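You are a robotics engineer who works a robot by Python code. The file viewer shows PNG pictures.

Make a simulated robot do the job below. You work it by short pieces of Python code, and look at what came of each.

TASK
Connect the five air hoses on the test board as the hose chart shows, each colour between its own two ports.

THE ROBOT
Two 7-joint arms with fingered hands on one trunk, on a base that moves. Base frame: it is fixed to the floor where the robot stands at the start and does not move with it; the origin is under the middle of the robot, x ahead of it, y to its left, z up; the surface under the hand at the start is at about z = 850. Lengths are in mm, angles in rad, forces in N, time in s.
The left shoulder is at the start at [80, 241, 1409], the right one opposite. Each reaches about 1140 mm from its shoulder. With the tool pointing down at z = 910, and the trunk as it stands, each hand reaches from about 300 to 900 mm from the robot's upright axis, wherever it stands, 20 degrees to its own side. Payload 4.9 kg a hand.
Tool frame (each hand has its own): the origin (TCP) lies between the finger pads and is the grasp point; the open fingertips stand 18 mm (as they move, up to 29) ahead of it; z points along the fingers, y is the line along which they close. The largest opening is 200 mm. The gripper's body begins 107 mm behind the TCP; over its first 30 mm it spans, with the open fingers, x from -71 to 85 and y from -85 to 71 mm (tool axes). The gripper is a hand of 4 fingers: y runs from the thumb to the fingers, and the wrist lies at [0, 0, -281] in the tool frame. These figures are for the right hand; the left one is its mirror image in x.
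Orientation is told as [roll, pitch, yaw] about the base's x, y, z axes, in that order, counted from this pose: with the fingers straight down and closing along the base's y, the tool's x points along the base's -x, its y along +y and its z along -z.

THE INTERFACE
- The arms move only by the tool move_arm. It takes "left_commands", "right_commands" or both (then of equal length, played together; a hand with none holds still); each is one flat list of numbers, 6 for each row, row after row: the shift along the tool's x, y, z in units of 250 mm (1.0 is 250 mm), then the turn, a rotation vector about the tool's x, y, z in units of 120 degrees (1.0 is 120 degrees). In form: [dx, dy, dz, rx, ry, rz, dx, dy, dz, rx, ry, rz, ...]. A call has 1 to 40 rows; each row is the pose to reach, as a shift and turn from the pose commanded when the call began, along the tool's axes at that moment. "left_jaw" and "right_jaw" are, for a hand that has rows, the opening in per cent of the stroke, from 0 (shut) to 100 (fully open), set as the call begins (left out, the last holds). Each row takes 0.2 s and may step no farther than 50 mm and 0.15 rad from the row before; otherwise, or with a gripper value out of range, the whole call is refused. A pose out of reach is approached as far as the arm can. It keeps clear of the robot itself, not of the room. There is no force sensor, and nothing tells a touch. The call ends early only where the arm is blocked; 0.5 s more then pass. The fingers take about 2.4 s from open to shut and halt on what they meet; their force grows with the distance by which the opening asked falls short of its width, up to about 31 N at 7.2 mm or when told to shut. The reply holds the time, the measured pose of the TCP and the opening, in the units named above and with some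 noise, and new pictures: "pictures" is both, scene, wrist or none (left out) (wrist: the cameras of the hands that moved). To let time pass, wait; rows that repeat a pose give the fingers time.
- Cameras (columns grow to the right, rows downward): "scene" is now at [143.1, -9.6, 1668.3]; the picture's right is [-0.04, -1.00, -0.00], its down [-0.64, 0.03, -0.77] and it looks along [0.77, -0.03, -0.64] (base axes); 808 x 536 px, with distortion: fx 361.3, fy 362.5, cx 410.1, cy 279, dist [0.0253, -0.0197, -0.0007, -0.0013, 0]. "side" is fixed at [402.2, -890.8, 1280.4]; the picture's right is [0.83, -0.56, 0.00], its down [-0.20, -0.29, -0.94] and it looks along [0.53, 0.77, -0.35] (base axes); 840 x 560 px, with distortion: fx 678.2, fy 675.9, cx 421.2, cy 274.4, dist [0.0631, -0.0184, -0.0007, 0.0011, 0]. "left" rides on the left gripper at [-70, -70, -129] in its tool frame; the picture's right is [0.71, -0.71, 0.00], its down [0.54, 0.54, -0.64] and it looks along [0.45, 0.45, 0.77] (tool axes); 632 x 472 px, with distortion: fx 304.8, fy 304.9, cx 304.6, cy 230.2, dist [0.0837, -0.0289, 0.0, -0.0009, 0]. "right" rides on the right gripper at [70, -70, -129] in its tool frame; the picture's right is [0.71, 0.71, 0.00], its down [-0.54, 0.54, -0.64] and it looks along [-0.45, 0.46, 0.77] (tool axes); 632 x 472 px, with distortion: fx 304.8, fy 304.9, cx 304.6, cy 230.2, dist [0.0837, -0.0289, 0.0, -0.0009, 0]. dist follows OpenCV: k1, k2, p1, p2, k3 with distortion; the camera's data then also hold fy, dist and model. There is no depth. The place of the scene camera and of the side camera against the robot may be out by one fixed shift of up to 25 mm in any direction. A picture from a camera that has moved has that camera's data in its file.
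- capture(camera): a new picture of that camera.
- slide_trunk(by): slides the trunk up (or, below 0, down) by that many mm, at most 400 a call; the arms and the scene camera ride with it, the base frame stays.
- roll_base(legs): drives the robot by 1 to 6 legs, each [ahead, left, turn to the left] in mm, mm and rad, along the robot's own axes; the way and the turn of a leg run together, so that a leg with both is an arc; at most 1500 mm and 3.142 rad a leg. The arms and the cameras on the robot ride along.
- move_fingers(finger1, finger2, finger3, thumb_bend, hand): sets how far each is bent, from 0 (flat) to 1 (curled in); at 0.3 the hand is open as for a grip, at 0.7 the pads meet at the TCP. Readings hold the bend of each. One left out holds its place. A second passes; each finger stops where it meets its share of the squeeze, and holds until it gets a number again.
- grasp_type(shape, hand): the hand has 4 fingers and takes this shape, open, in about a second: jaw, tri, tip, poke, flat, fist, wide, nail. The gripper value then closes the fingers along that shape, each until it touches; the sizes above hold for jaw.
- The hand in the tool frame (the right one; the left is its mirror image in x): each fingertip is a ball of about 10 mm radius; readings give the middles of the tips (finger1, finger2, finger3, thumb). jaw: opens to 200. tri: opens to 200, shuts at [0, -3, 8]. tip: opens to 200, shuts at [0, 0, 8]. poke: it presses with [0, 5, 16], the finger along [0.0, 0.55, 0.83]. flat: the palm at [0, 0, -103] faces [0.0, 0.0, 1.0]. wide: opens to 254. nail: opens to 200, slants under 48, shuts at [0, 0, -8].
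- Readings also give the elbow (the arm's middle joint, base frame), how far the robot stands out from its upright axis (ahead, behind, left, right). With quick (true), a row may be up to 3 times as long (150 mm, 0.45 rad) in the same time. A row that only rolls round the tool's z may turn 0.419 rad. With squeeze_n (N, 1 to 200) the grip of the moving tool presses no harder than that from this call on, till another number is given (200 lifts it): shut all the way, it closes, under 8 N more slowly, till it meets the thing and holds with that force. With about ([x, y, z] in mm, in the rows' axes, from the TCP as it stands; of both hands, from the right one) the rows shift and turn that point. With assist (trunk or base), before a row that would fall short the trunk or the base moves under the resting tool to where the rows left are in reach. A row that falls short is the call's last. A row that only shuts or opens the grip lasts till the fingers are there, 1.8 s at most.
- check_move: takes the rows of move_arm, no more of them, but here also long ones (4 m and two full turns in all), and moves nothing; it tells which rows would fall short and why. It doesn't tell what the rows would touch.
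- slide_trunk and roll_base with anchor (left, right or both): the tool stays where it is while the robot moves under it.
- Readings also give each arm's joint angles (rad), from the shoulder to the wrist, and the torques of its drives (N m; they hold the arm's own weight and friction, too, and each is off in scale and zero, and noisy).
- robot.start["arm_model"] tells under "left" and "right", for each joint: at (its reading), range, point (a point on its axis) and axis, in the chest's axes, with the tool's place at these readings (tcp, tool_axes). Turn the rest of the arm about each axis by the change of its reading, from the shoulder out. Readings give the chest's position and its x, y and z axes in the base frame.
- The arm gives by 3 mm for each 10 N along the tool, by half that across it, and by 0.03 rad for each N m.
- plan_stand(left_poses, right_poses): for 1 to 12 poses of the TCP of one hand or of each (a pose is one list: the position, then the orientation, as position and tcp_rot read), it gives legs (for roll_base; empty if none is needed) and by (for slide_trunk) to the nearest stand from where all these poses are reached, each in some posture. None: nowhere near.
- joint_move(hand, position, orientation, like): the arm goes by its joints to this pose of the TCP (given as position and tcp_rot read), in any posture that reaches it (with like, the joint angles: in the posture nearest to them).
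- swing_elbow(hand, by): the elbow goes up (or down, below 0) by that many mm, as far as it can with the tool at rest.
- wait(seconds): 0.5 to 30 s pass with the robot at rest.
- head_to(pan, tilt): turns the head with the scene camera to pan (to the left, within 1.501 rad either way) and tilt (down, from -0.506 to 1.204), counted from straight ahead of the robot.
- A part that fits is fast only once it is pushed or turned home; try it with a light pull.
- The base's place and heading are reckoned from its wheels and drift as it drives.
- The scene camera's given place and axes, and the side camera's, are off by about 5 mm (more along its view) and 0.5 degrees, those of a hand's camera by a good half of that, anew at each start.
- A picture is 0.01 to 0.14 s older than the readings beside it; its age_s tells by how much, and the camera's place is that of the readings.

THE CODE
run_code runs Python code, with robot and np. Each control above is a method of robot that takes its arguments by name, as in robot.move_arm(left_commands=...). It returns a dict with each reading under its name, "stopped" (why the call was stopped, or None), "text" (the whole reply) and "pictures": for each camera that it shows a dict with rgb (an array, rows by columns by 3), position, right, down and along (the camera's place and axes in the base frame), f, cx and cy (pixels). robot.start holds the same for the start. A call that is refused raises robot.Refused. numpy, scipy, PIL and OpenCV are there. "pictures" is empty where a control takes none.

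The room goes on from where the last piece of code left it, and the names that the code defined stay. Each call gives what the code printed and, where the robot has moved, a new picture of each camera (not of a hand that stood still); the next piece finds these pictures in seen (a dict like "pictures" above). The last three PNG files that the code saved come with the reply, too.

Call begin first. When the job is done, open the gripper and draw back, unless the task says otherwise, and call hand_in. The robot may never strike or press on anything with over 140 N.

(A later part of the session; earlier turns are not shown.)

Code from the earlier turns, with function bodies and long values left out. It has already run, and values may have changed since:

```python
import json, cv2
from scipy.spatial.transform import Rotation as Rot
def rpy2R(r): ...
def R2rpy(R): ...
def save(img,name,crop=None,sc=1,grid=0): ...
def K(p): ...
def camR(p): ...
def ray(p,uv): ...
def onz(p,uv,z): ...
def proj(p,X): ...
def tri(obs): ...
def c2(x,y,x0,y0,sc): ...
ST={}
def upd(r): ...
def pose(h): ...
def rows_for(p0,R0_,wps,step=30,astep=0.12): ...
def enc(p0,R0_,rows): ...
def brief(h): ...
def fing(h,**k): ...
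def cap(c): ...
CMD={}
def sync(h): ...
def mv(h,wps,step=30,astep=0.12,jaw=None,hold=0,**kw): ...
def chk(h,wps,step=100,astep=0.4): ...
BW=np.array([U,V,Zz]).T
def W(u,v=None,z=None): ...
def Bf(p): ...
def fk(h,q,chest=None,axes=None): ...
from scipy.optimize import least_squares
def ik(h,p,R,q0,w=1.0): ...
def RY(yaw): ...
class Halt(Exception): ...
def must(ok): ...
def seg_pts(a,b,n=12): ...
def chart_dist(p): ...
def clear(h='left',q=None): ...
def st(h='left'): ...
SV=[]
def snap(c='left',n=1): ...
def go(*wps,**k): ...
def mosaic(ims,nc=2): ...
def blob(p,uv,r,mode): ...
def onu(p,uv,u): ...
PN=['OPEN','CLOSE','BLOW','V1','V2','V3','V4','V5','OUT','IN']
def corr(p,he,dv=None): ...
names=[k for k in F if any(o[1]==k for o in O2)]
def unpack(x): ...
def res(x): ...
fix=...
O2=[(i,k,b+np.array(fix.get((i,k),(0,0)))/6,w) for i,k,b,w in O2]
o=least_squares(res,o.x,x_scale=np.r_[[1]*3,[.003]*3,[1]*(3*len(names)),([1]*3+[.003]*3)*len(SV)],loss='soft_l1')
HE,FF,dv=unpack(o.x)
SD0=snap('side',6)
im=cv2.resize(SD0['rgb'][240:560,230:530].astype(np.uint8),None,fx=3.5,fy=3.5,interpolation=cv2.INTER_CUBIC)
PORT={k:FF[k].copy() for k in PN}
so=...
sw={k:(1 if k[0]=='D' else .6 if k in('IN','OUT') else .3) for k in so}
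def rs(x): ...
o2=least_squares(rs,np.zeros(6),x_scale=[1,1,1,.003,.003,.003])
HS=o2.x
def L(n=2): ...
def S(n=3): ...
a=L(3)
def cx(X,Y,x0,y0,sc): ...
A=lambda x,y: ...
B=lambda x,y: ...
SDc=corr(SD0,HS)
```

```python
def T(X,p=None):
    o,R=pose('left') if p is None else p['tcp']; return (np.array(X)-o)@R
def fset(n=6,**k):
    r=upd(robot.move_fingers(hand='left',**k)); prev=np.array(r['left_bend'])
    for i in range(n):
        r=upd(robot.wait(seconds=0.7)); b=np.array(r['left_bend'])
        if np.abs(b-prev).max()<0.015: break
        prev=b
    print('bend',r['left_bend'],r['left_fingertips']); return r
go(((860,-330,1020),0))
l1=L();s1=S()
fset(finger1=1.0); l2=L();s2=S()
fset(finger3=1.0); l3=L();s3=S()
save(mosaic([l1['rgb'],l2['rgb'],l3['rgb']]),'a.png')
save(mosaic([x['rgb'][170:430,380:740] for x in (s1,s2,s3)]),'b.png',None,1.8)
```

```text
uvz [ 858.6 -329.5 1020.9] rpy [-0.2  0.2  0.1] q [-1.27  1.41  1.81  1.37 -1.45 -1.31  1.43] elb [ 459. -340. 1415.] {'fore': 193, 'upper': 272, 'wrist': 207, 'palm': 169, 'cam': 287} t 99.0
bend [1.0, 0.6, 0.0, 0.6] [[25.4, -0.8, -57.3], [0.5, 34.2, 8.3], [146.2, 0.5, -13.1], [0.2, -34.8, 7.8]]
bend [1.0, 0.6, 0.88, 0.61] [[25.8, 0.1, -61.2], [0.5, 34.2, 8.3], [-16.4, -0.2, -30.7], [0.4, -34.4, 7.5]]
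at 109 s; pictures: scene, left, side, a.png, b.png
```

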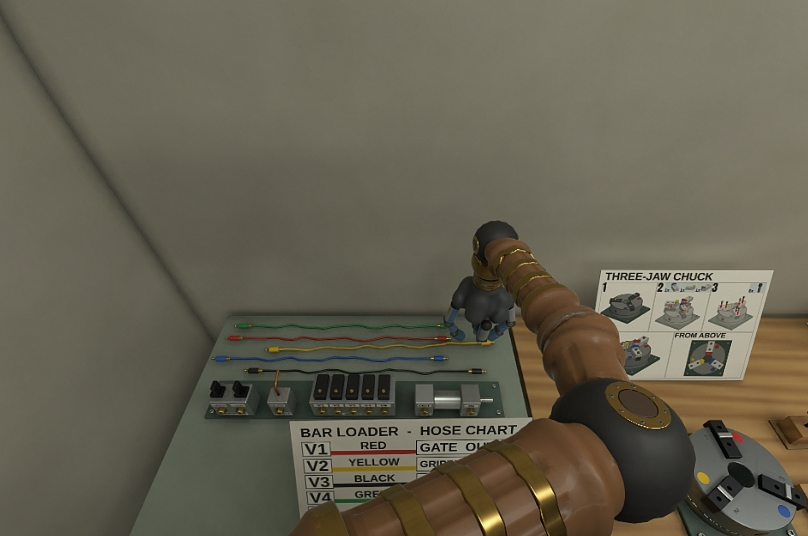

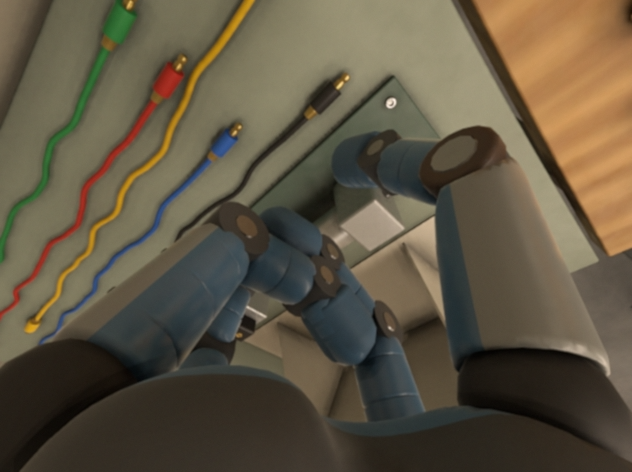

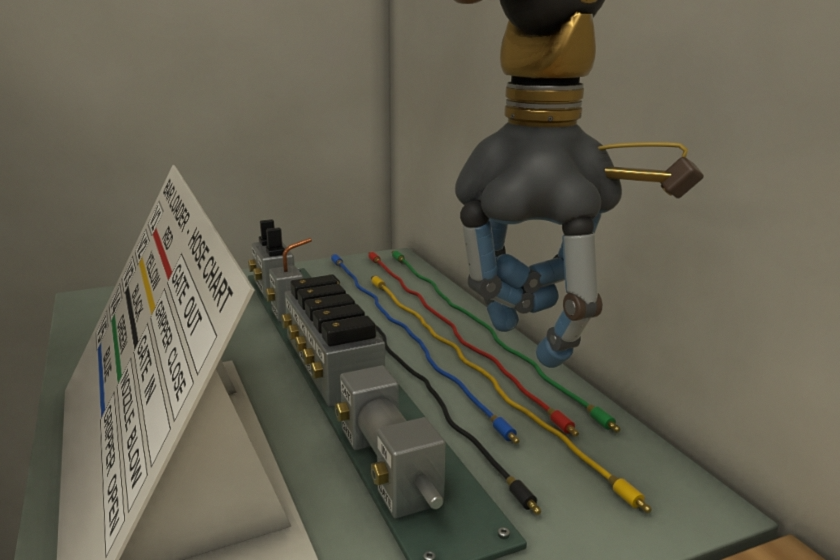

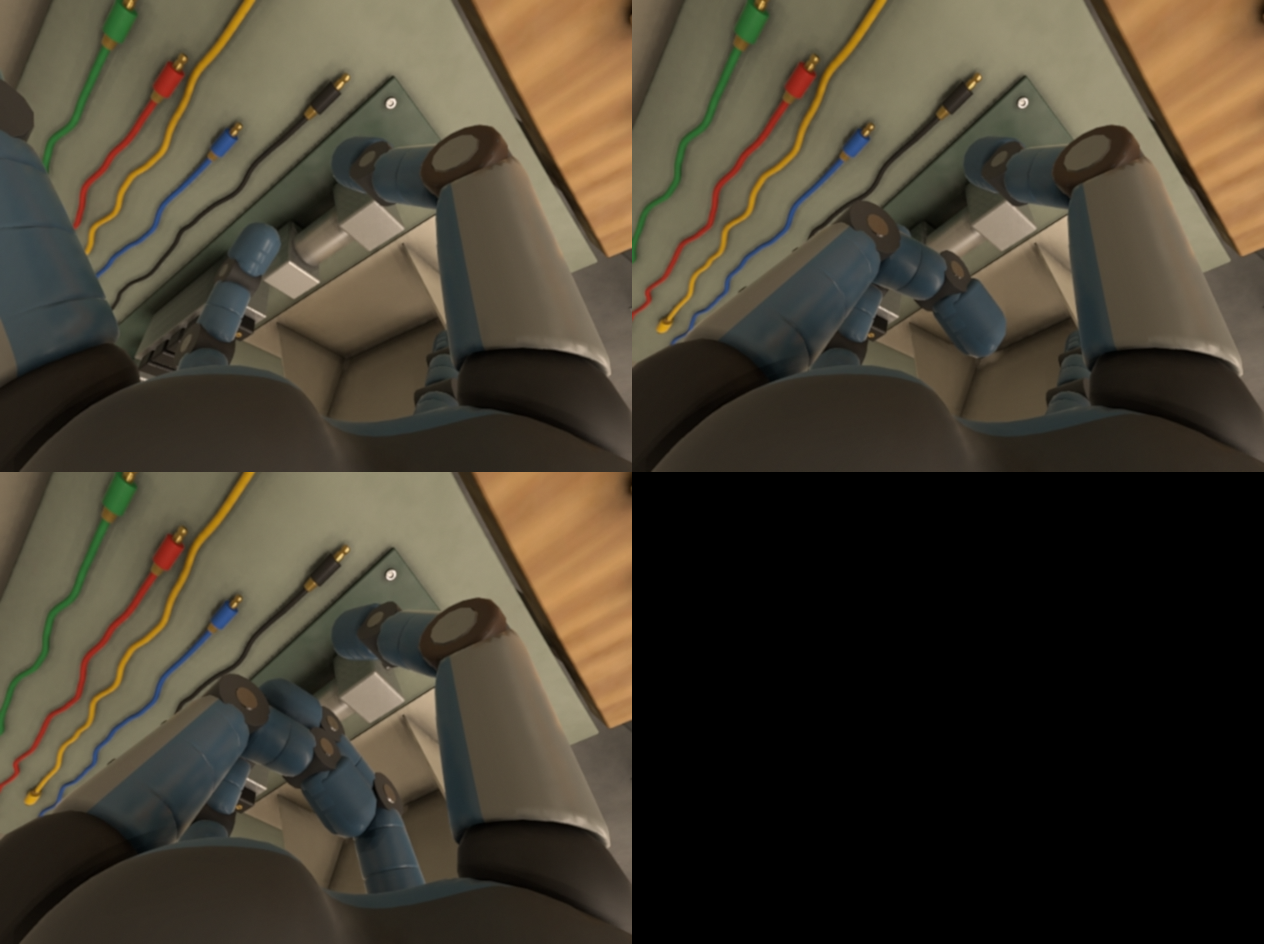

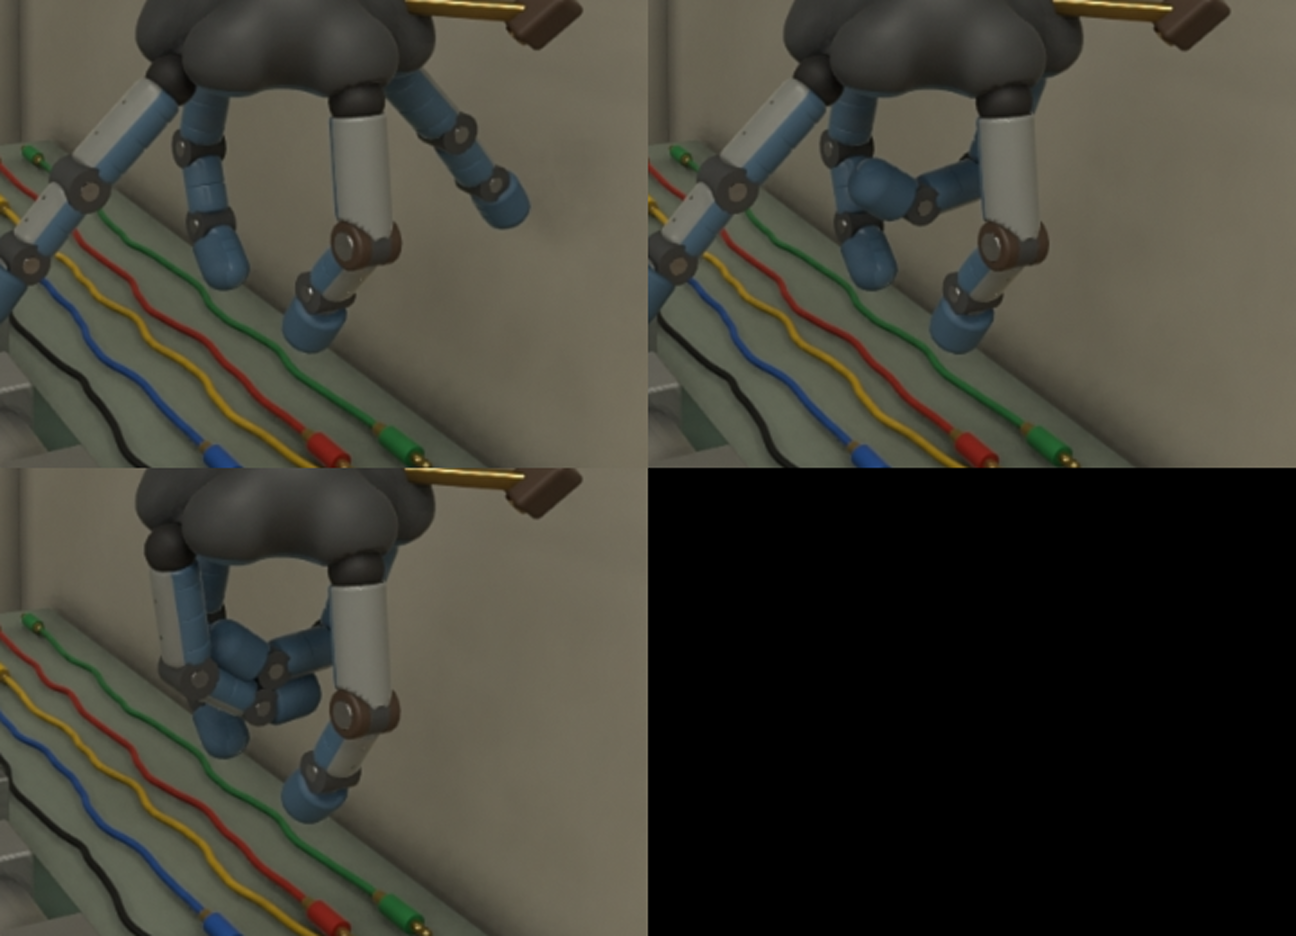

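```python
def Sx(X,Y): return cx(X,Y,380,170,1.8)
def ony(p,uv,y,ax=1):
    o,d=ray(p,uv); o=T(o,p); d=d@p['tcp'][1]; return o+d*(y-o[ax])/d[ax]
print('f1=1 DIP',T(tri([(l2,(957-632,270)),(s2,Sx(926-648,205))])[0],l2))
for n,p,uv in (('f1 PIP',l2,(877-632,225)),('f1 DIP',l2,(957-632,270)),('f3 PIP',l3,(387,318)),('f3 DIP',l3,(331,250)),('f1b PIP',l3,(247,226))): print(n,ony(p,uv,-13))
for n,uv in (('f3 flat PIP',Sx(90,192)),('f3 flat DIP',Sx(31,266)),('f1 flat PIP',Sx(462,133)),('f1 flat DIP',Sx(494,185))): print(n,ony(s1,uv,-13))
for n,uv in (('f3 base',Sx(168,78)),('f3 PIP .88',Sx(190,685-468))): print(n,ony(s1,uv,0))
print('thumb PIP',ony(l1,(455,153),-13,0),'DIP',ony(l1,(368,160),-13,0))
print('thumb PIP s',ony(s1,Sx(344,244),13,0),'DIP',ony(s1,Sx(307,296),13,0),'base',ony(s1,Sx(357,100),0,0))
cs=[corr(p,HE,d) for p,d in zip(SV,dv)]
A1=lambda x,y:cx(x,y,100,0,2.8);B35=lambda x,y:cx(x,y,230,240,3.5);B5=lambda x,y:cx(x,y,270,280,5)
print('valve blk FR top',Bf(tri([(cs[1],A1(292,239)),(SDc,B5(287,369))])[0]),'BR top',Bf(tri([(cs[0],(270,89)),(SDc,B5(572,314))])[0]))
print('sol FR top',Bf(tri([(cs[1],A1(330,290)),(SDc,B5(293,262))])[0]),'sol BR',Bf(tri([(cs[1],A1(361,479)),(SDc,B5(527,228))])[0]))
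print('IN FR top',Bf(tri([(cs[6],(220,116)),(SDc,B5(626,869))])[0]))
print('noz tip',Bf(tri([(cs[2],A1(389,699)),(SDc,B(228,100))])[0]),'noz base',Bf(tri([(cs[2],A1(395,494)),(SDc,B(164,178))])[0]))
print('jaw CLOSE top FR',Bf(tri([(cs[2],A1(693,556)),(SDc,B(124,74))])[0]),'jaw OPEN',Bf(tri([(cs[2],A1(897,553)),(SDc,B(107,53))])[0]))
print('grip blk FR top',Bf(tri([(cs[2],A1(641,438)),(SDc,B(107,142))])[0]))
```

```text
f1=1 DIP [  2.493 -13.278 -46.105]
f1 PIP [-36.982 -13.    -53.889]
f1 DIP [  2.225 -13.    -48.472]
f3 PIP [ 43.265 -13.    -50.783]
f3 DIP [  7.396 -13.    -33.019]
f1b PIP [-36.19  -13.    -53.627]
f3 flat PIP [ 99.357 -13.    -66.015]
f3 flat DIP [127.65  -13.    -35.653]
f1 flat PIP [-104.921  -13.     -65.583]
f1 flat DIP [-130.015  -13.     -33.915]
f3 base [  55.108   -0.    -109.356]
f3 PIP .88 [ 41.128   0.    -39.655]
thumb PIP [-13.    -72.46  -53.076] DIP [-13.    -49.11  -24.387]
thumb PIP s [ 13.    -80.449 -52.583] DIP [ 13.    -57.452 -18.137] base [   0.     -63.915 -109.648]
valve blk FR top [ 729.313 -135.318  926.572] BR top [ 796.977 -134.951  925.842]
sol FR top [ 735.837 -122.377  946.131] sol BR [ 791.363 -124.124  944.635]
IN FR top [ 730.162 -335.804  925.699]
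noz tip [789.592 137.025 971.401] noz base [748.464 137.717 928.186]
jaw CLOSE top FR [745.363 220.44  968.12 ] jaw OPEN [745.597 272.243 967.482]
grip blk FR top [730.128 208.785 930.214]
at 109 s; pictures: none, as the robot has not moved
```

```python
print('grip blk back',Bf(onz(cs[2],A1(630,572),930)),'noz blk back',Bf(onz(cs[2],A1(328,548),928)))
upd(robot.grasp_type(shape='tip',hand='left')); upd(robot.wait(seconds=2.0))
must(mv('left',CMD['left'],jaw=25,hold=8))
fset(finger3=1.0)
for b in (0.62,0.64,0.66,0.68,0.70,0.62): fset(finger2=b,thumb_bend=b)
def RT(yaw,tilt=0,roll=0):
    # tilt>0: wrist leans to the hose side (tool +x); roll about plug axis
    return RY(yaw)@Rot.from_rotvec([0,-np.radians(tilt),0]).as_matrix()@Rot.from_rotvec([np.radians(roll),0,0]).as_matrix()
print(Bf(-RT(0,5)[:,2]))
go(((860,-200,1080),0),((860,200,1080),RT(90,5)),((860,245,1030),RT(90,5)))
a=L(3); save(a,'a.png',(150,0,470,260),4,20)
```

```text
grip blk back [775.374 207.633 930.   ] noz blk back [767.56  114.674 928.   ]
bend [0.0, 0.6, 1.0, 0.6] [[-145.7, -0.1, -12.7], [0.2, 33.7, 8.5], [-25.8, 0.0, -56.2], [-0.4, -34.9, 8.1]]
bend [0.0, 0.62, 1.0, 0.62] [[-145.7, -0.1, -12.7], [0.3, 28.7, 7.6], [-25.8, 0.0, -56.2], [-0.4, -27.8, 7.2]]
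bend [0.0, 0.64, 1.0, 0.65] [[-145.7, -0.1, -12.7], [0.2, 25.8, 8.1], [-25.8, 0.0, -56.2], [-0.3, -22.5, 6.6]]
bend [0.0, 0.66, 1.0, 0.68] [[-145.7, -0.1, -12.7], [0.4, 20.0, 8.3], [-25.8, 0.0, -56.2], [0.0, -17.9, 6.9]]
bend [0.0, 0.68, 1.0, 0.71] [[-145.7, -0.1, -12.7], [0.3, 14.6, 8.3], [-25.8, 0.0, -56.2], [-0.9, -13.2, 7.1]]
bend [0.0, 0.7, 1.0, 0.71] [[-145.7, -0.1, -12.7], [-0.1, 10.4, 9.7], [-25.8, 0.0, -56.2], [0.2, -7.5, 7.0]]
bend [0.0, 0.62, 1.0, 0.63] [[-145.7, -0.1, -12.7], [-0.1, 30.2, 7.8], [-25.8, 0.0, -56.2], [0.6, -27.6, 6.8]]
[-0.087 -0.     0.996]
uvz [ 858.9  245.3 1031.4] rpy [-0.1 -4.7 89.9] q [-0.58  1.39  1.82  1.74 -1.37 -1.29  1.94] elb [ 676. -138. 1406.] {'fore': 232, 'upper': 228, 'wrist': 278, 'palm': 244, 'cam': 389} t 137.0
at 137 s; pictures: scene, left, side, a.png
```

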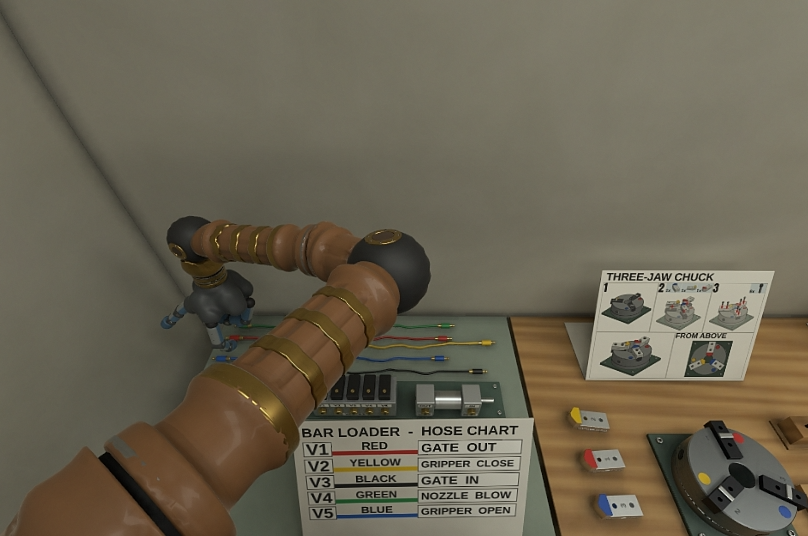

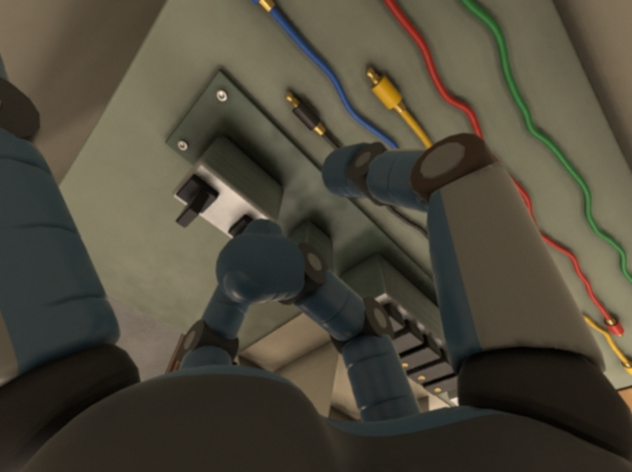

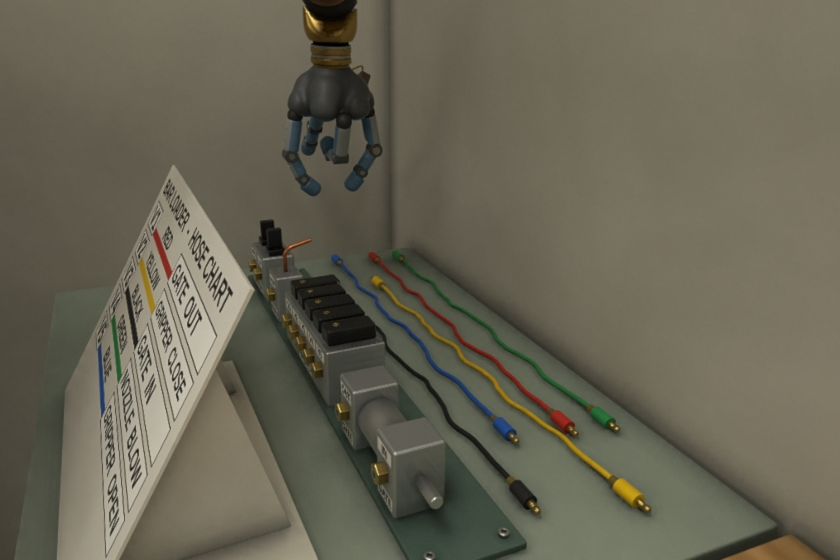

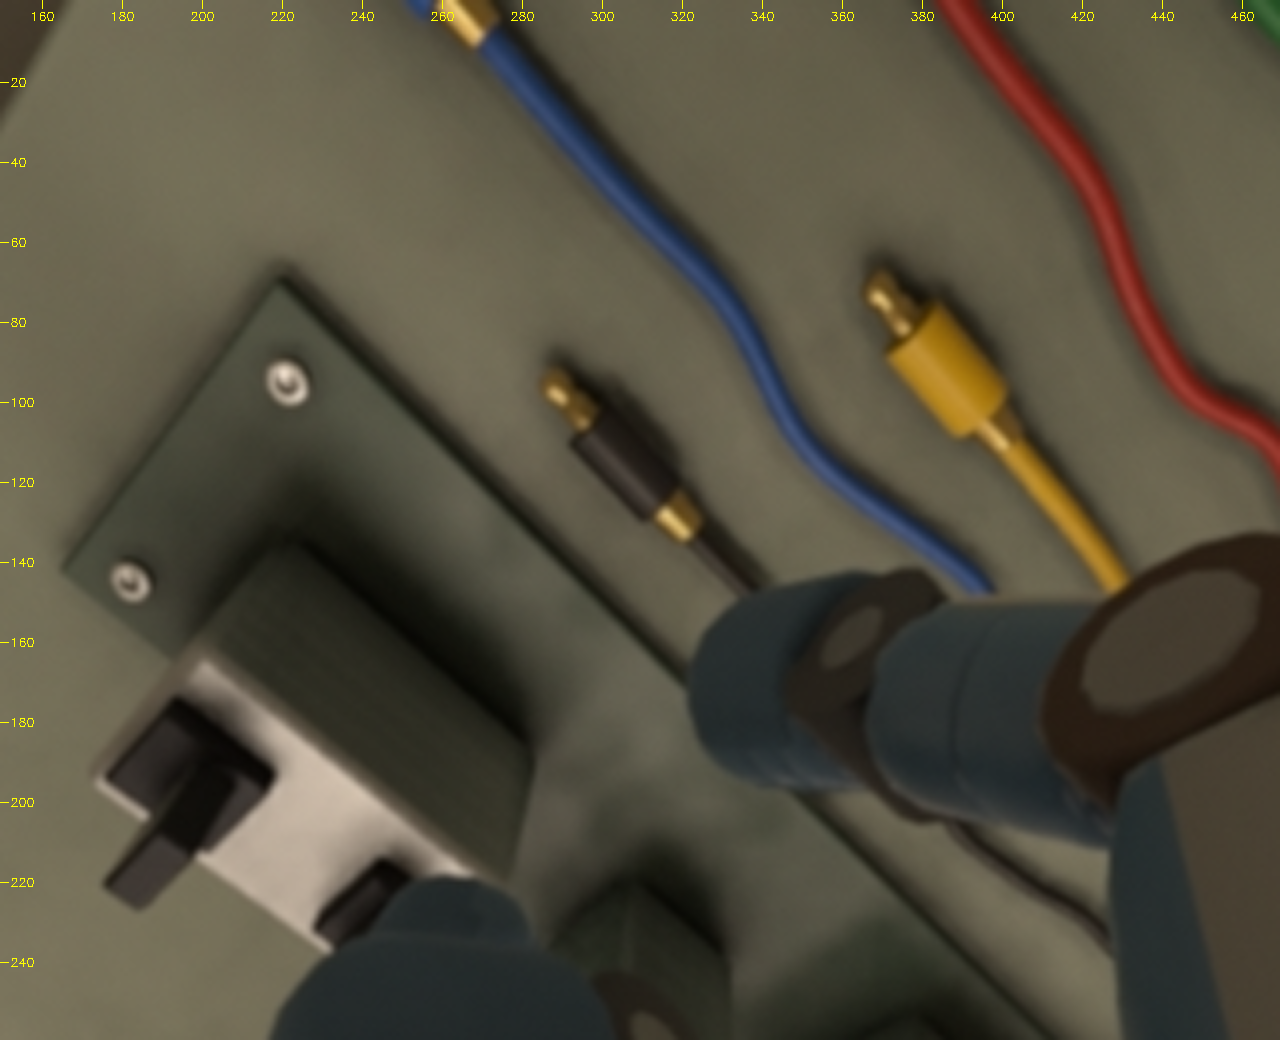

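```python
def ortho(p,u,v,z=856,hw=45,sc=8,gain=1.4,hv=None,tick=10):
    hv=hv or hw
    nu,nv=int(2*hw*sc),int(2*hv*sc)
    uu=u+hw-(np.arange(nu)+.5)/sc; vv=v+hv-(np.arange(nv)+.5)/sc
    VV,UU=np.meshgrid(vv,uu); X=np.stack([UU,VV,np.full_like(UU,z)],-1)@BW.T
    Xc=(X-p['position'])@camR(p); zc=np.maximum(Xc[...,2],1); x=Xc[...,0]/zc;y=Xc[...,1]/zc;r2=x*x+y*y;k1,k2,p1,p2,_=p['dist']
    f=1+k1*r2+k2*r2*r2; xd=x*f+2*p1*x*y+p2*(r2+2*x*x); yd=y*f+p1*(r2+2*y*y)+2*p2*x*y
    mx=(xd*p['f']+p['cx']).astype(np.float32);my=(yd*p['fy']+p['cy']).astype(np.float32); mx[r2>2.2]=-10
    im=np.clip(cv2.remap(p['rgb'].astype(np.float32),mx,my,cv2.INTER_CUBIC)*gain,0,255).astype(np.uint8)
    for a_ in range(int(np.ceil((u-hw)/tick))*tick,int(u+hw),tick):
        Y=int(round((u+hw-a_)*sc-.5)); cv2.putText(im,str(a_),(2,Y+4),0,0.4,(255,255,0),1)
        for b_ in range(int(np.ceil((v-hv)/tick))*tick,int(v+hv),tick):
            X_=int(round((v+hv-b_)*sc-.5)); cv2.circle(im,(X_,Y),1,(0,255,255),-1)
    for b_ in range(int(np.ceil((v-hv)/tick))*tick,int(v+hv),tick):
        X_=int(round((v+hv-b_)*sc-.5)); cv2.putText(im,str(b_),(X_-12,12),0,0.4,(255,255,0),1)
    return im
save(np.hstack([ortho(a,855,245,hw=35,hv=40),ortho(cs[2],855,245,hw=35,hv=40)]),'a.png')
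print(Bf(tri([(a,A(557,386)),(cs[2],A1(762,623))])[0]))
```

```text
[853.798 272.672 857.187]
at 137 s; pictures: a.png
```

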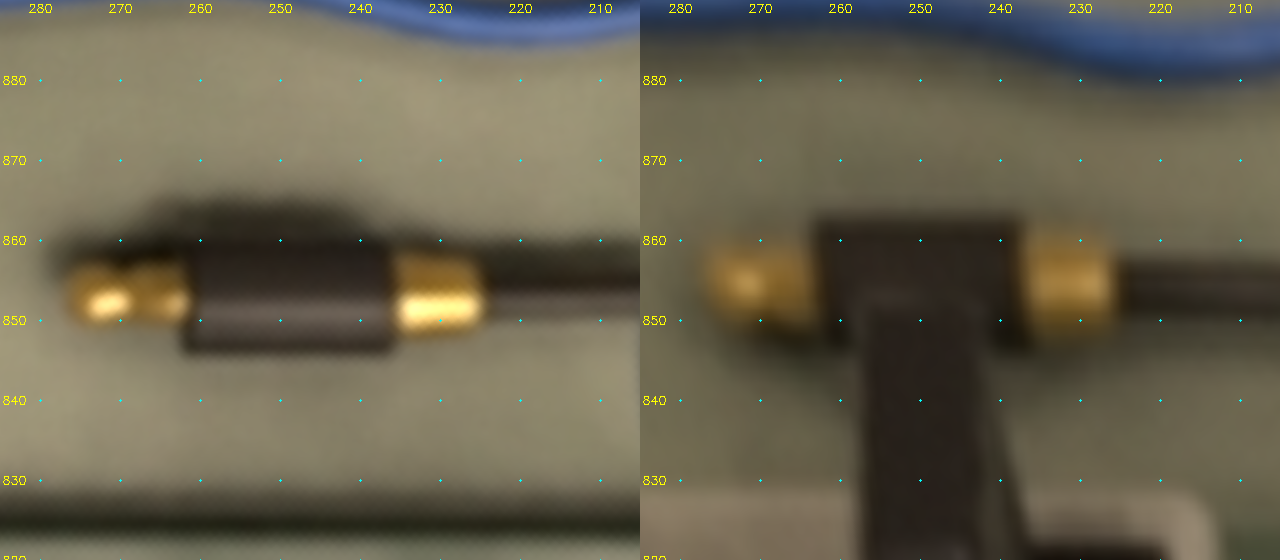

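```python
def meas(n=3):
    ps=[];rs=[]
    for i in range(n):
        r=robot.capture(camera='left'); 
        if 'left_position' in r: upd(r)
        p,R=pose('left'); ps.append(p);rs.append(R)
    return np.mean(ps,0),Rot.from_matrix(rs).mean().as_matrix(),np.std(ps,0)
print(meas(5))
print(robot.capture(camera='left').keys())
def fine(p,R,n=3,tol=0.35,step=10):
    for i in range(n):
        q,Q,_=meas(2); e=p-q; er=Rot.from_matrix(Q.T@R).as_rotvec()
        if np.linalg.norm(e)<tol and np.linalg.norm(er)<0.004: break
        CMD['left']=(q,Q); must(mv('left',(p,R),step=step))
    CMD['left']=(p,R); st()
fset(finger2=0.655,thumb_bend=0.63)
Rg=RT(90,5,-2); print(Bf(-Rg[:,2]))
```

```text
(array([ 888.3,   94. , 1031.4]), array([[-0.172, -0.985,  0.015],
       [-0.982,  0.173,  0.081],
       [-0.082, -0.001, -0.997]]), array([0., 0., 0.]))
dict_keys(['stopped', 'text', 'taken', 'pictures'])
bend [0.0, 0.65, 1.0, 0.64] [[-145.7, -0.1, -12.7], [-0.8, 22.1, 8.3], [-25.8, 0.0, -56.2], [0.2, -25.0, 6.6]]
[ 0.035 -0.087  0.996]
at 139 s; pictures: scene, side
```

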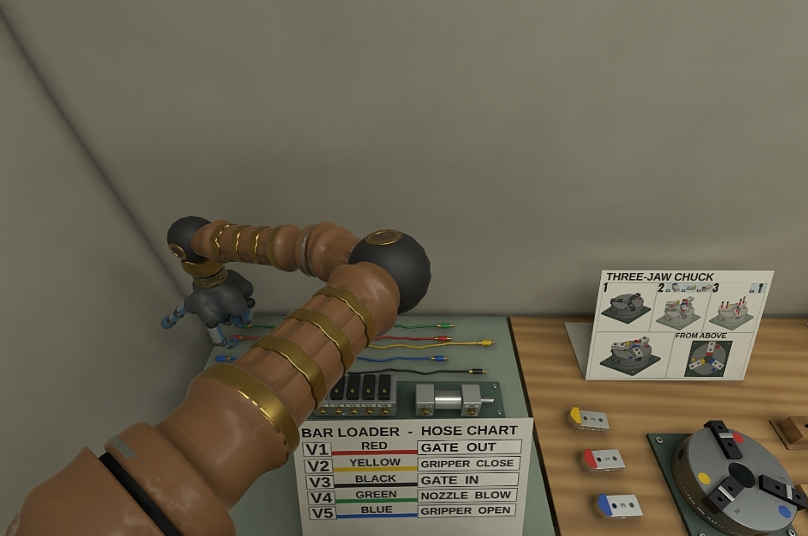

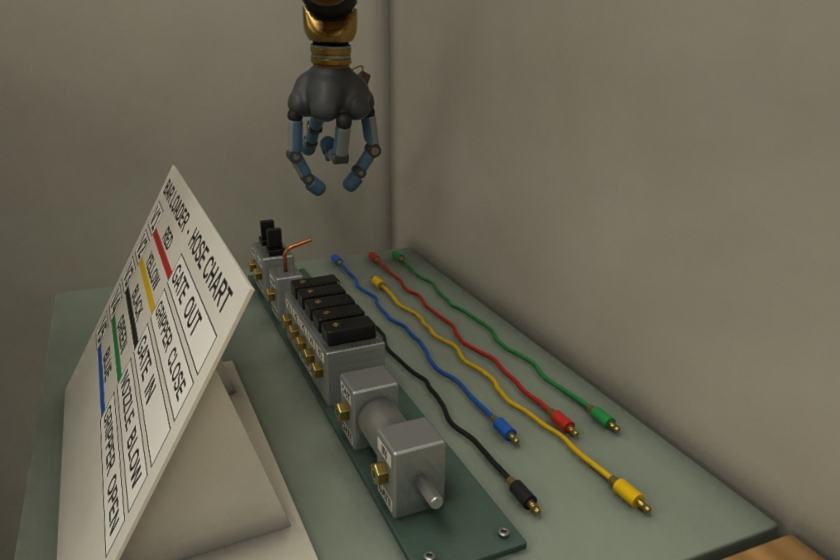

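```python
def meas(n=3):
    ps=[];rs=[]
    for i in range(n):
        upd(robot.wait(seconds=0.5)); p,R=pose('left'); ps.append(p);rs.append(R)
    return np.mean(ps,0),Rot.from_matrix(rs).mean().as_matrix(),np.std(ps,0)
print(meas(5)[2])
G=W(853.5,247.3,868.5)
go(((856,247.3,940),Rg),((854.5,247.3,895),Rg),step=15)
fine(G+[0,0,25],Rg)
a=L(3);b=S(3)
def mark(p,X,crop,sc,col=(0,255,255),gain=1.3):
    x0,y0,x1,y1=crop
    im=cv2.resize(np.clip(p['rgb'][y0:y1,x0:x1]*gain,0,255).astype(np.uint8),None,fx=sc,fy=sc,interpolation=cv2.INTER_CUBIC)
    for x in X:
        c=((proj(p,x)-[x0,y0]+.5)*sc-.5).round().astype(int); cv2.circle(im,(int(c[0]),int(c[1])),2,col,-1)
    return im
def around(p,X,hw,hh=None):
    hh=hh or hw; c=proj(p,X).round().astype(int); H_,W_=p['rgb'].shape[:2]
    x0=int(np.clip(c[0]-hw,0,W_-2*hw));y0=int(np.clip(c[1]-hh,0,H_-2*hh)); return (x0,y0,x0+2*hw,y0+2*hh)
def tips():
    o,R=pose('left'); return [o+R@np.array(t) for t in ST['left_fingertips']]
tp=tips(); print([Bf(t).round(1) for t in tp])
save(np.hstack([ortho(a,853,248,hw=40,hv=40),mark(b,[tp[1],tp[3]],around(b,G+[0,0,30],64),5)]),'a.png')
```

```text
[0.   0.   0.04]
uvz [853.9 245.7 894.8] rpy [ 2.  -5.  89.8] q [-0.53  1.22  1.93  1.54 -1.27 -1.16  2.02] elb [ 663. -106. 1330.] {'fore': 145, 'upper': 151, 'wrist': 268, 'palm': 256, 'cam': 397} t 143.6
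uvz [851.7 246.4 894.4] rpy [ 1.9 -5.  89.7] q [-0.53  1.21  1.93  1.54 -1.27 -1.16  2.02] elb [ 662. -108. 1330.] {'fore': 144, 'upper': 149, 'wrist': 268, 'palm': 256, 'cam': 397} t 148.2
[array([853.1, 390.4, 919.7]), array([829.4, 248. , 887. ]), array([853.8, 267.2, 952.6]), array([876.5, 246.7, 887. ])]
at 148 s; pictures: scene, left, side, a.png
```

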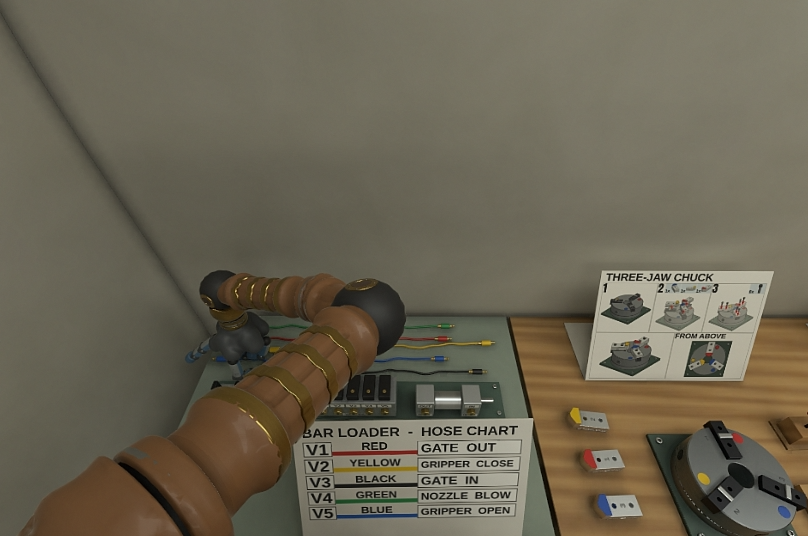

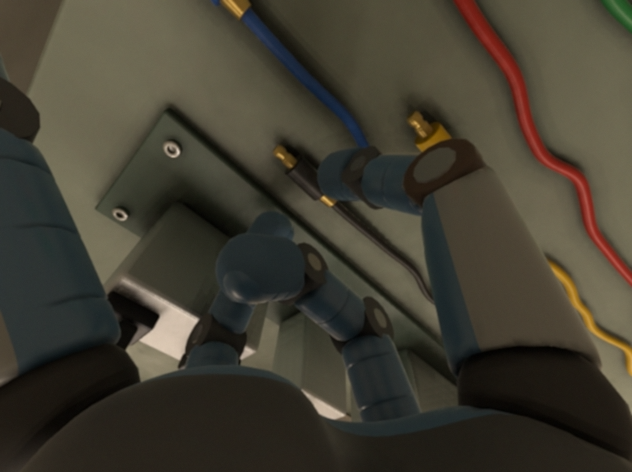

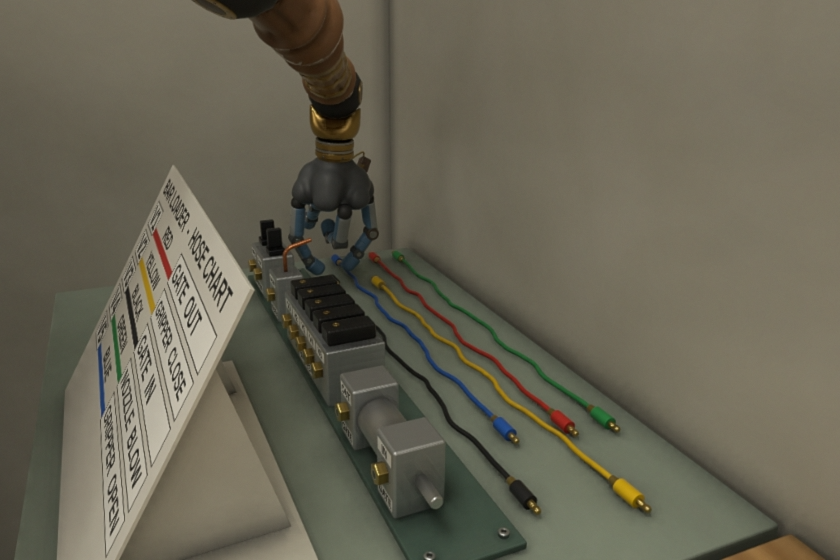

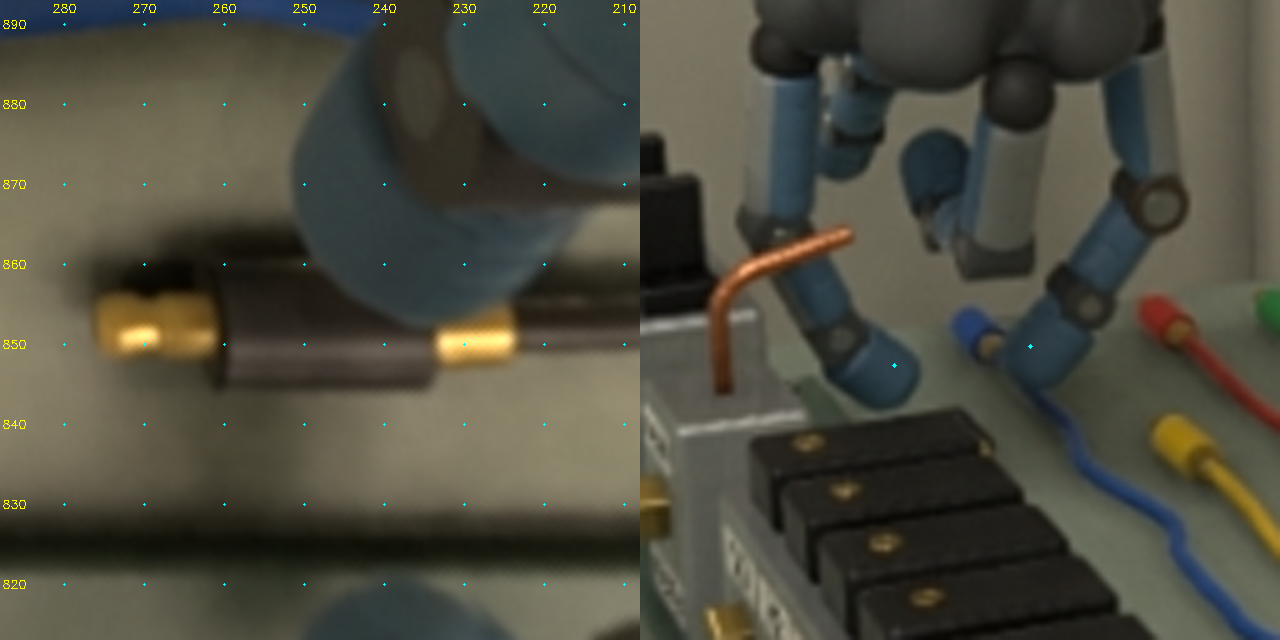

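```python
def nudge(d,dR=None,n=1,hold=0):
    p,R=pose('left'); d=R.T@W(d)/250; rv=np.zeros(3) if dR is None else np.array(dR)/np.radians(120)
    rows=[]
    for i in list(range(1,n+1))+[n]*hold: rows+=[float(x) for x in np.r_[d,rv]*i/n]
    r=upd(robot.move_arm(left_commands=rows))
    c,C=CMD['left']; CMD['left']=(c+R@d*250,C@Rot.from_rotvec(rv*np.radians(120)).as_matrix())
    return r
def probe():
    p=L(1); b=blob(p,proj(p,W(808.5,318,860)),10,'screw'); return Bf(pose('left')[0]).round(2),Bf(p['position']).round(2),Bf(onz(p,b,860))[:2].round(2),b.round(2)
print(probe())
for d in ((0,0,0),(1,0,0),(1,0,0),(1,0,0),(1,0,0),(-1,0,0),(-1,0,0),(0,1,0),(0,1,0),(0,-1,0),(0,0,1),(0,0,1),(0,0,-1),(0,0,-1),(0,0,0)):
    nudge(d); print(d,*probe(),ST['clock'])
```

```text
(array([851.72, 246.4 , 894.4 ]), array([ 926.45,  304.84, 1026.89]), array([807.51, 317.74]), array([171.29, 149.37]))
(0, 0, 0) [851.34 248.57 893.7 ] [ 925.95  305.97 1025.59] [808.79 318.87] [171.82 148.63] 148.6
(1, 0, 0) [852.78 247.91 894.1 ] [ 927.42  304.5  1027.19] [808.4  317.27] [171.7 149.3] 149.0
(1, 0, 0) [854.05 247.01 893.6 ] [ 928.01  304.61 1026.99] [807.25 318.41] [169.04 149.65] 149.4
(1, 0, 0) [854.84 248.88 892.3 ] [ 928.58  304.3  1026.19] [807.83 317.88] [168.03 151.28] 149.8
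(1, 0, 0) [855.84 247.22 894.  ] [ 929.64  305.19 1027.19] [807.55 318.7 ] [168.   152.18] 150.2
(-1, 0, 0) [855.19 248.03 893.6 ] [ 929.35  304.53 1025.19] [809.49 317.99] [168.67 151.64] 150.7
(-1, 0, 0) [853.68 247.36 894.3 ] [ 927.51  304.01 1026.49] [807.89 317.39] [170.2  150.35] 151.3
(0, 1, 0) [854.13 247.74 894.6 ] [ 927.54  306.15 1026.89] [807.58 318.35] [171.5  151.53] 151.8
(0, 1, 0) [854.09 248.54 893.7 ] [ 927.86  307.22 1026.29] [807.92 319.01] [172.39 152.63] 152.6
(0, -1, 0) [854.89 248.58 893.6 ] [ 927.86  305.49 1027.89] [807.28 318.34] [171.24 150.81] 153.3
(0, 0, 1) [854.86 248.78 893.8 ] [ 927.91  305.8  1027.99] [807.32 318.35] [171.76 151.04] 153.8
(0, 0, 1) [853.85 248.71 895.7 ] [ 927.88  305.39 1028.59] [808.03 317.45] [172.75 150.4 ] 154.5
(0, 0, -1) [853.85 248.71 895.4 ] [ 927.98  305.41 1028.29] [808.12 317.5 ] [172.55 150.56] 154.8
(0, 0, -1) [852.91 249.45 895.5 ] [ 927.77  305.98 1026.79] [808.28 318.14] [172.08 151.98] 155.1
(0, 0, 0) [852.85 249.24 895.4 ] [ 927.69  305.87 1026.69] [808.17 318.11] [171.88 151.88] 155.4
at 155 s; pictures: scene, side
```

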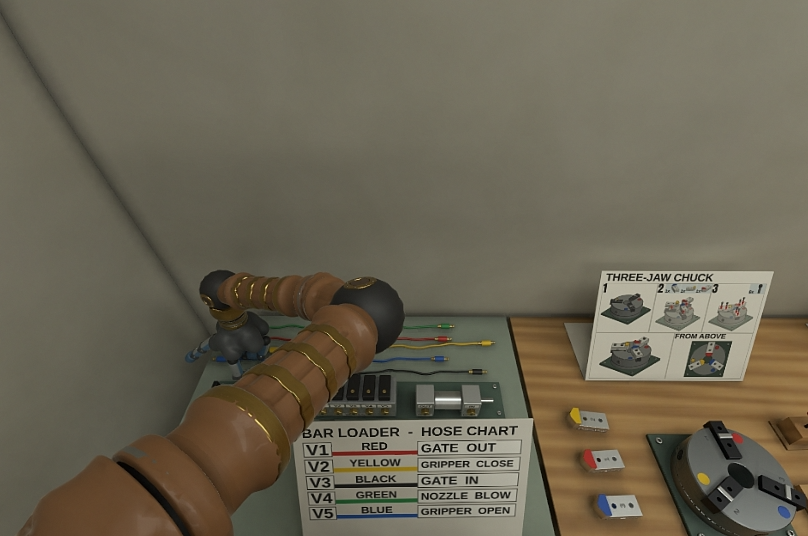

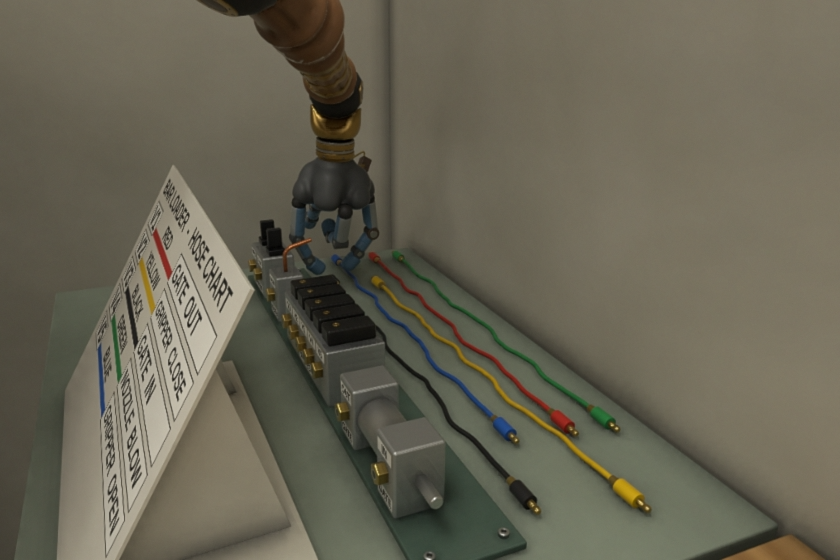

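```python
def blend(g=0.35):
    p,R=pose('left');c,C=CMD['left']
    CMD['left']=(c+g*(p-c),C@Rot.from_rotvec(g*Rot.from_matrix(C.T@R).as_rotvec()).as_matrix())
def go(*wps,quiet=False,g=0.35,**k):
    for x in wps:
        must(mv('left',(W(x[0]),RY(x[1]) if np.isscalar(x[1]) else x[1]),**k)); blend(g)
        c=clear()
        if min(c.values())<8: st(); raise Halt('clearance')
    if not quiet: st()
CMD['left']=(W(853.85,248.6,893.9),CMD['left'][1])
go(((854,247,880),Rg),((854,247,873),Rg),step=8)
for i in range(4):
    nudge((0,0,-1.5),hold=1); print(Bf(CMD['left'][0]).round(1),Bf(pose('left')[0]).round(1),ST['left_fingertips'],ST['left_joint torques'])
a=L(2); save(a,'a.png',(200,100,420,280),5,20)
```

```text
uvz [853.1 247.  873. ] rpy [ 2.1 -5.  89.7] q [-0.52  1.19  1.94  1.5  -1.26 -1.13  2.04] elb [ 661. -102. 1317.] {'fore': 133, 'upper': 140, 'wrist': 269, 'palm': 264, 'cam': 404} t 156.9
[853.7 247.  871.5] [853.6 246.8 872.6] [[-145.7, -0.1, -12.7], [0.3, 20.3, 9.2], [-25.8, 0.0, -56.2], [0.2, -25.0, 6.6]] [-0.46, 27.54, -10.99, 3.09, -0.29, 0.07, 0.11]
[853.7 247.  870. ] [854.1 248.  872.2] [[-145.7, -0.1, -12.7], [0.0, 21.5, 8.0], [-25.8, 0.0, -56.2], [0.2, -25.0, 6.6]] [-1.3, 27.14, -9.65, 1.98, -0.37, -0.2, 0.15]
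[853.7 247.  868.5] [854.9 246.1 868.2] [[-145.7, -0.1, -12.7], [-0.8, 21.9, 6.8], [-25.8, 0.0, -56.2], [1.0, -24.4, 6.1]] [0.28, 26.04, -9.91, 2.4, -0.94, -0.08, 0.17]
[853.7 247.  867. ] [854.4 247.7 868.4] [[-145.7, -0.1, -12.7], [0.8, 18.5, 8.6], [-25.8, 0.0, -56.2], [-0.3, -21.9, 3.7]] [-1.06, 25.86, -10.1, 2.92, -0.48, -0.42, 0.13]
at 160 s; pictures: scene, left, side, a.png
```

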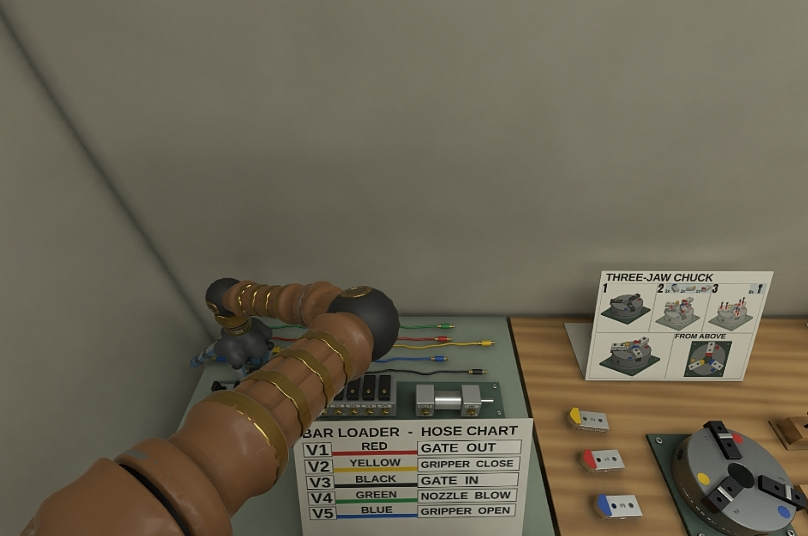

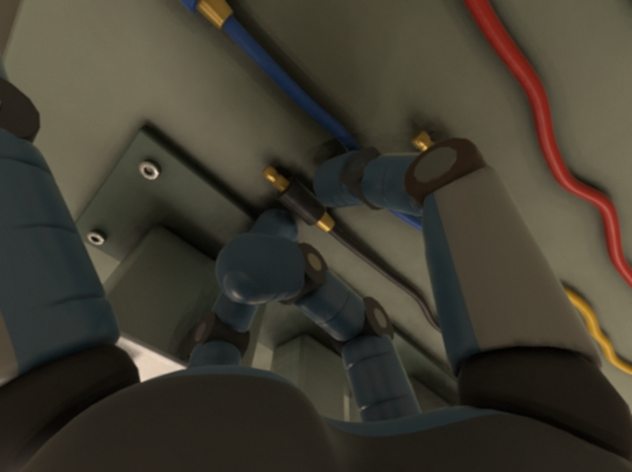

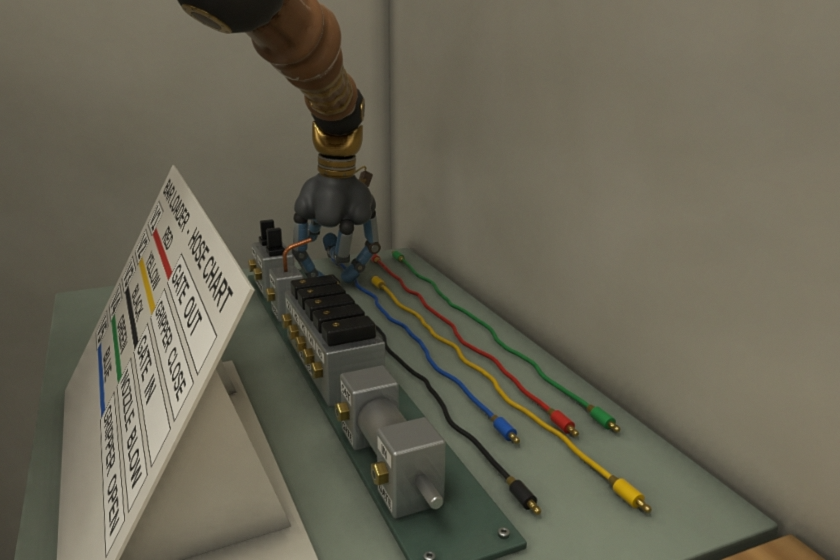

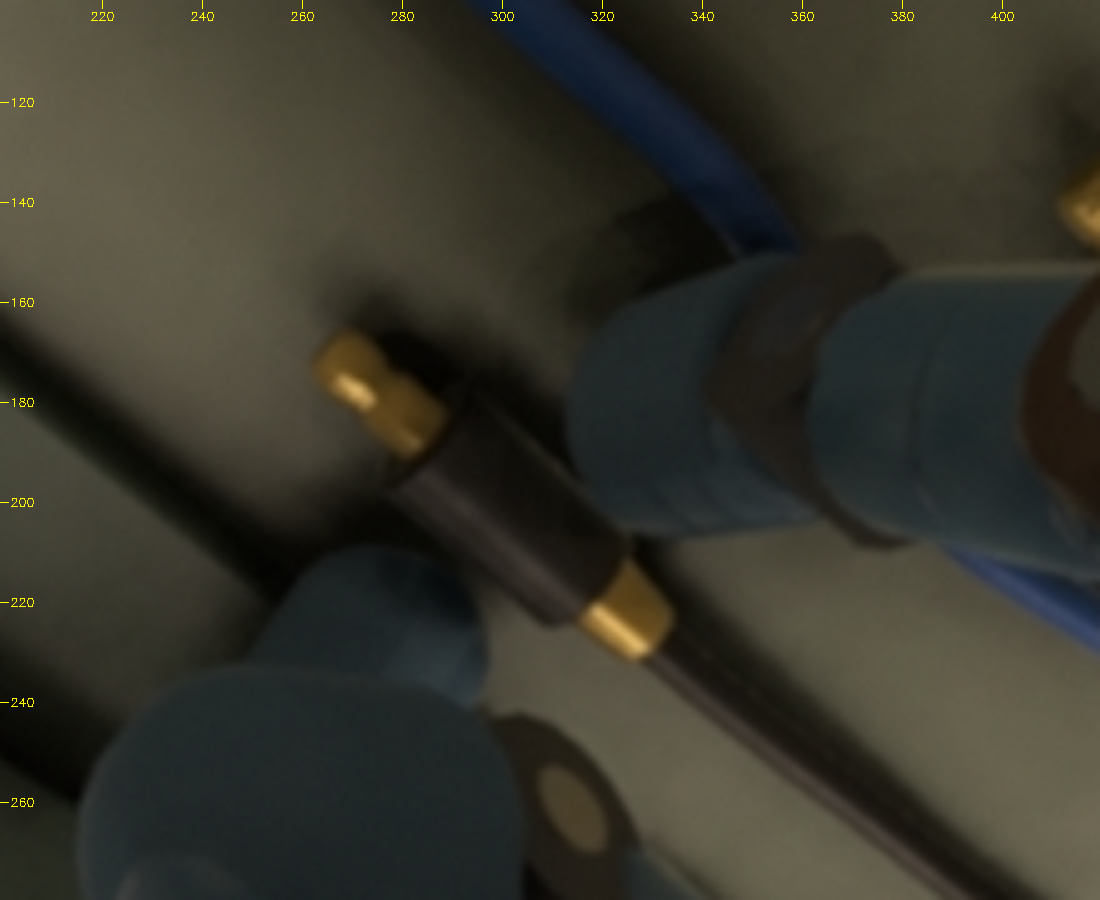

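```python
nudge((0,0,1.0),hold=1)
fset(finger2=0.70,thumb_bend=0.70)
a1=L(2)
nudge((0,0,8),n=2,hold=1); print(ST['left_fingertips'])
nudge((4,0,22),n=3,hold=1); print(ST['left_fingertips'],ST['left_bend'])
a2=L(2)
save(np.hstack([a1['rgb'][130:270,220:380],a2['rgb'][130:270,220:380]])*1.3,'a.png',None,4)
```

```text
bend [0.0, 0.65, 1.0, 0.71] [[-145.7, -0.1, -12.7], [0.0, 17.2, 13.0], [-25.8, 0.0, -56.2], [-0.1, -5.1, 4.0]]
[[-145.7, -0.1, -12.7], [-0.3, 12.7, 11.4], [-25.8, 0.0, -56.2], [0.3, -7.4, 5.3]]
[[-145.7, -0.1, -12.7], [-0.9, 8.3, 11.2], [-25.8, 0.0, -56.2], [0.7, -7.2, 7.4]] [0.0, 0.69, 1.0, 0.71]
at 166 s; pictures: scene, left, side, a.png
```

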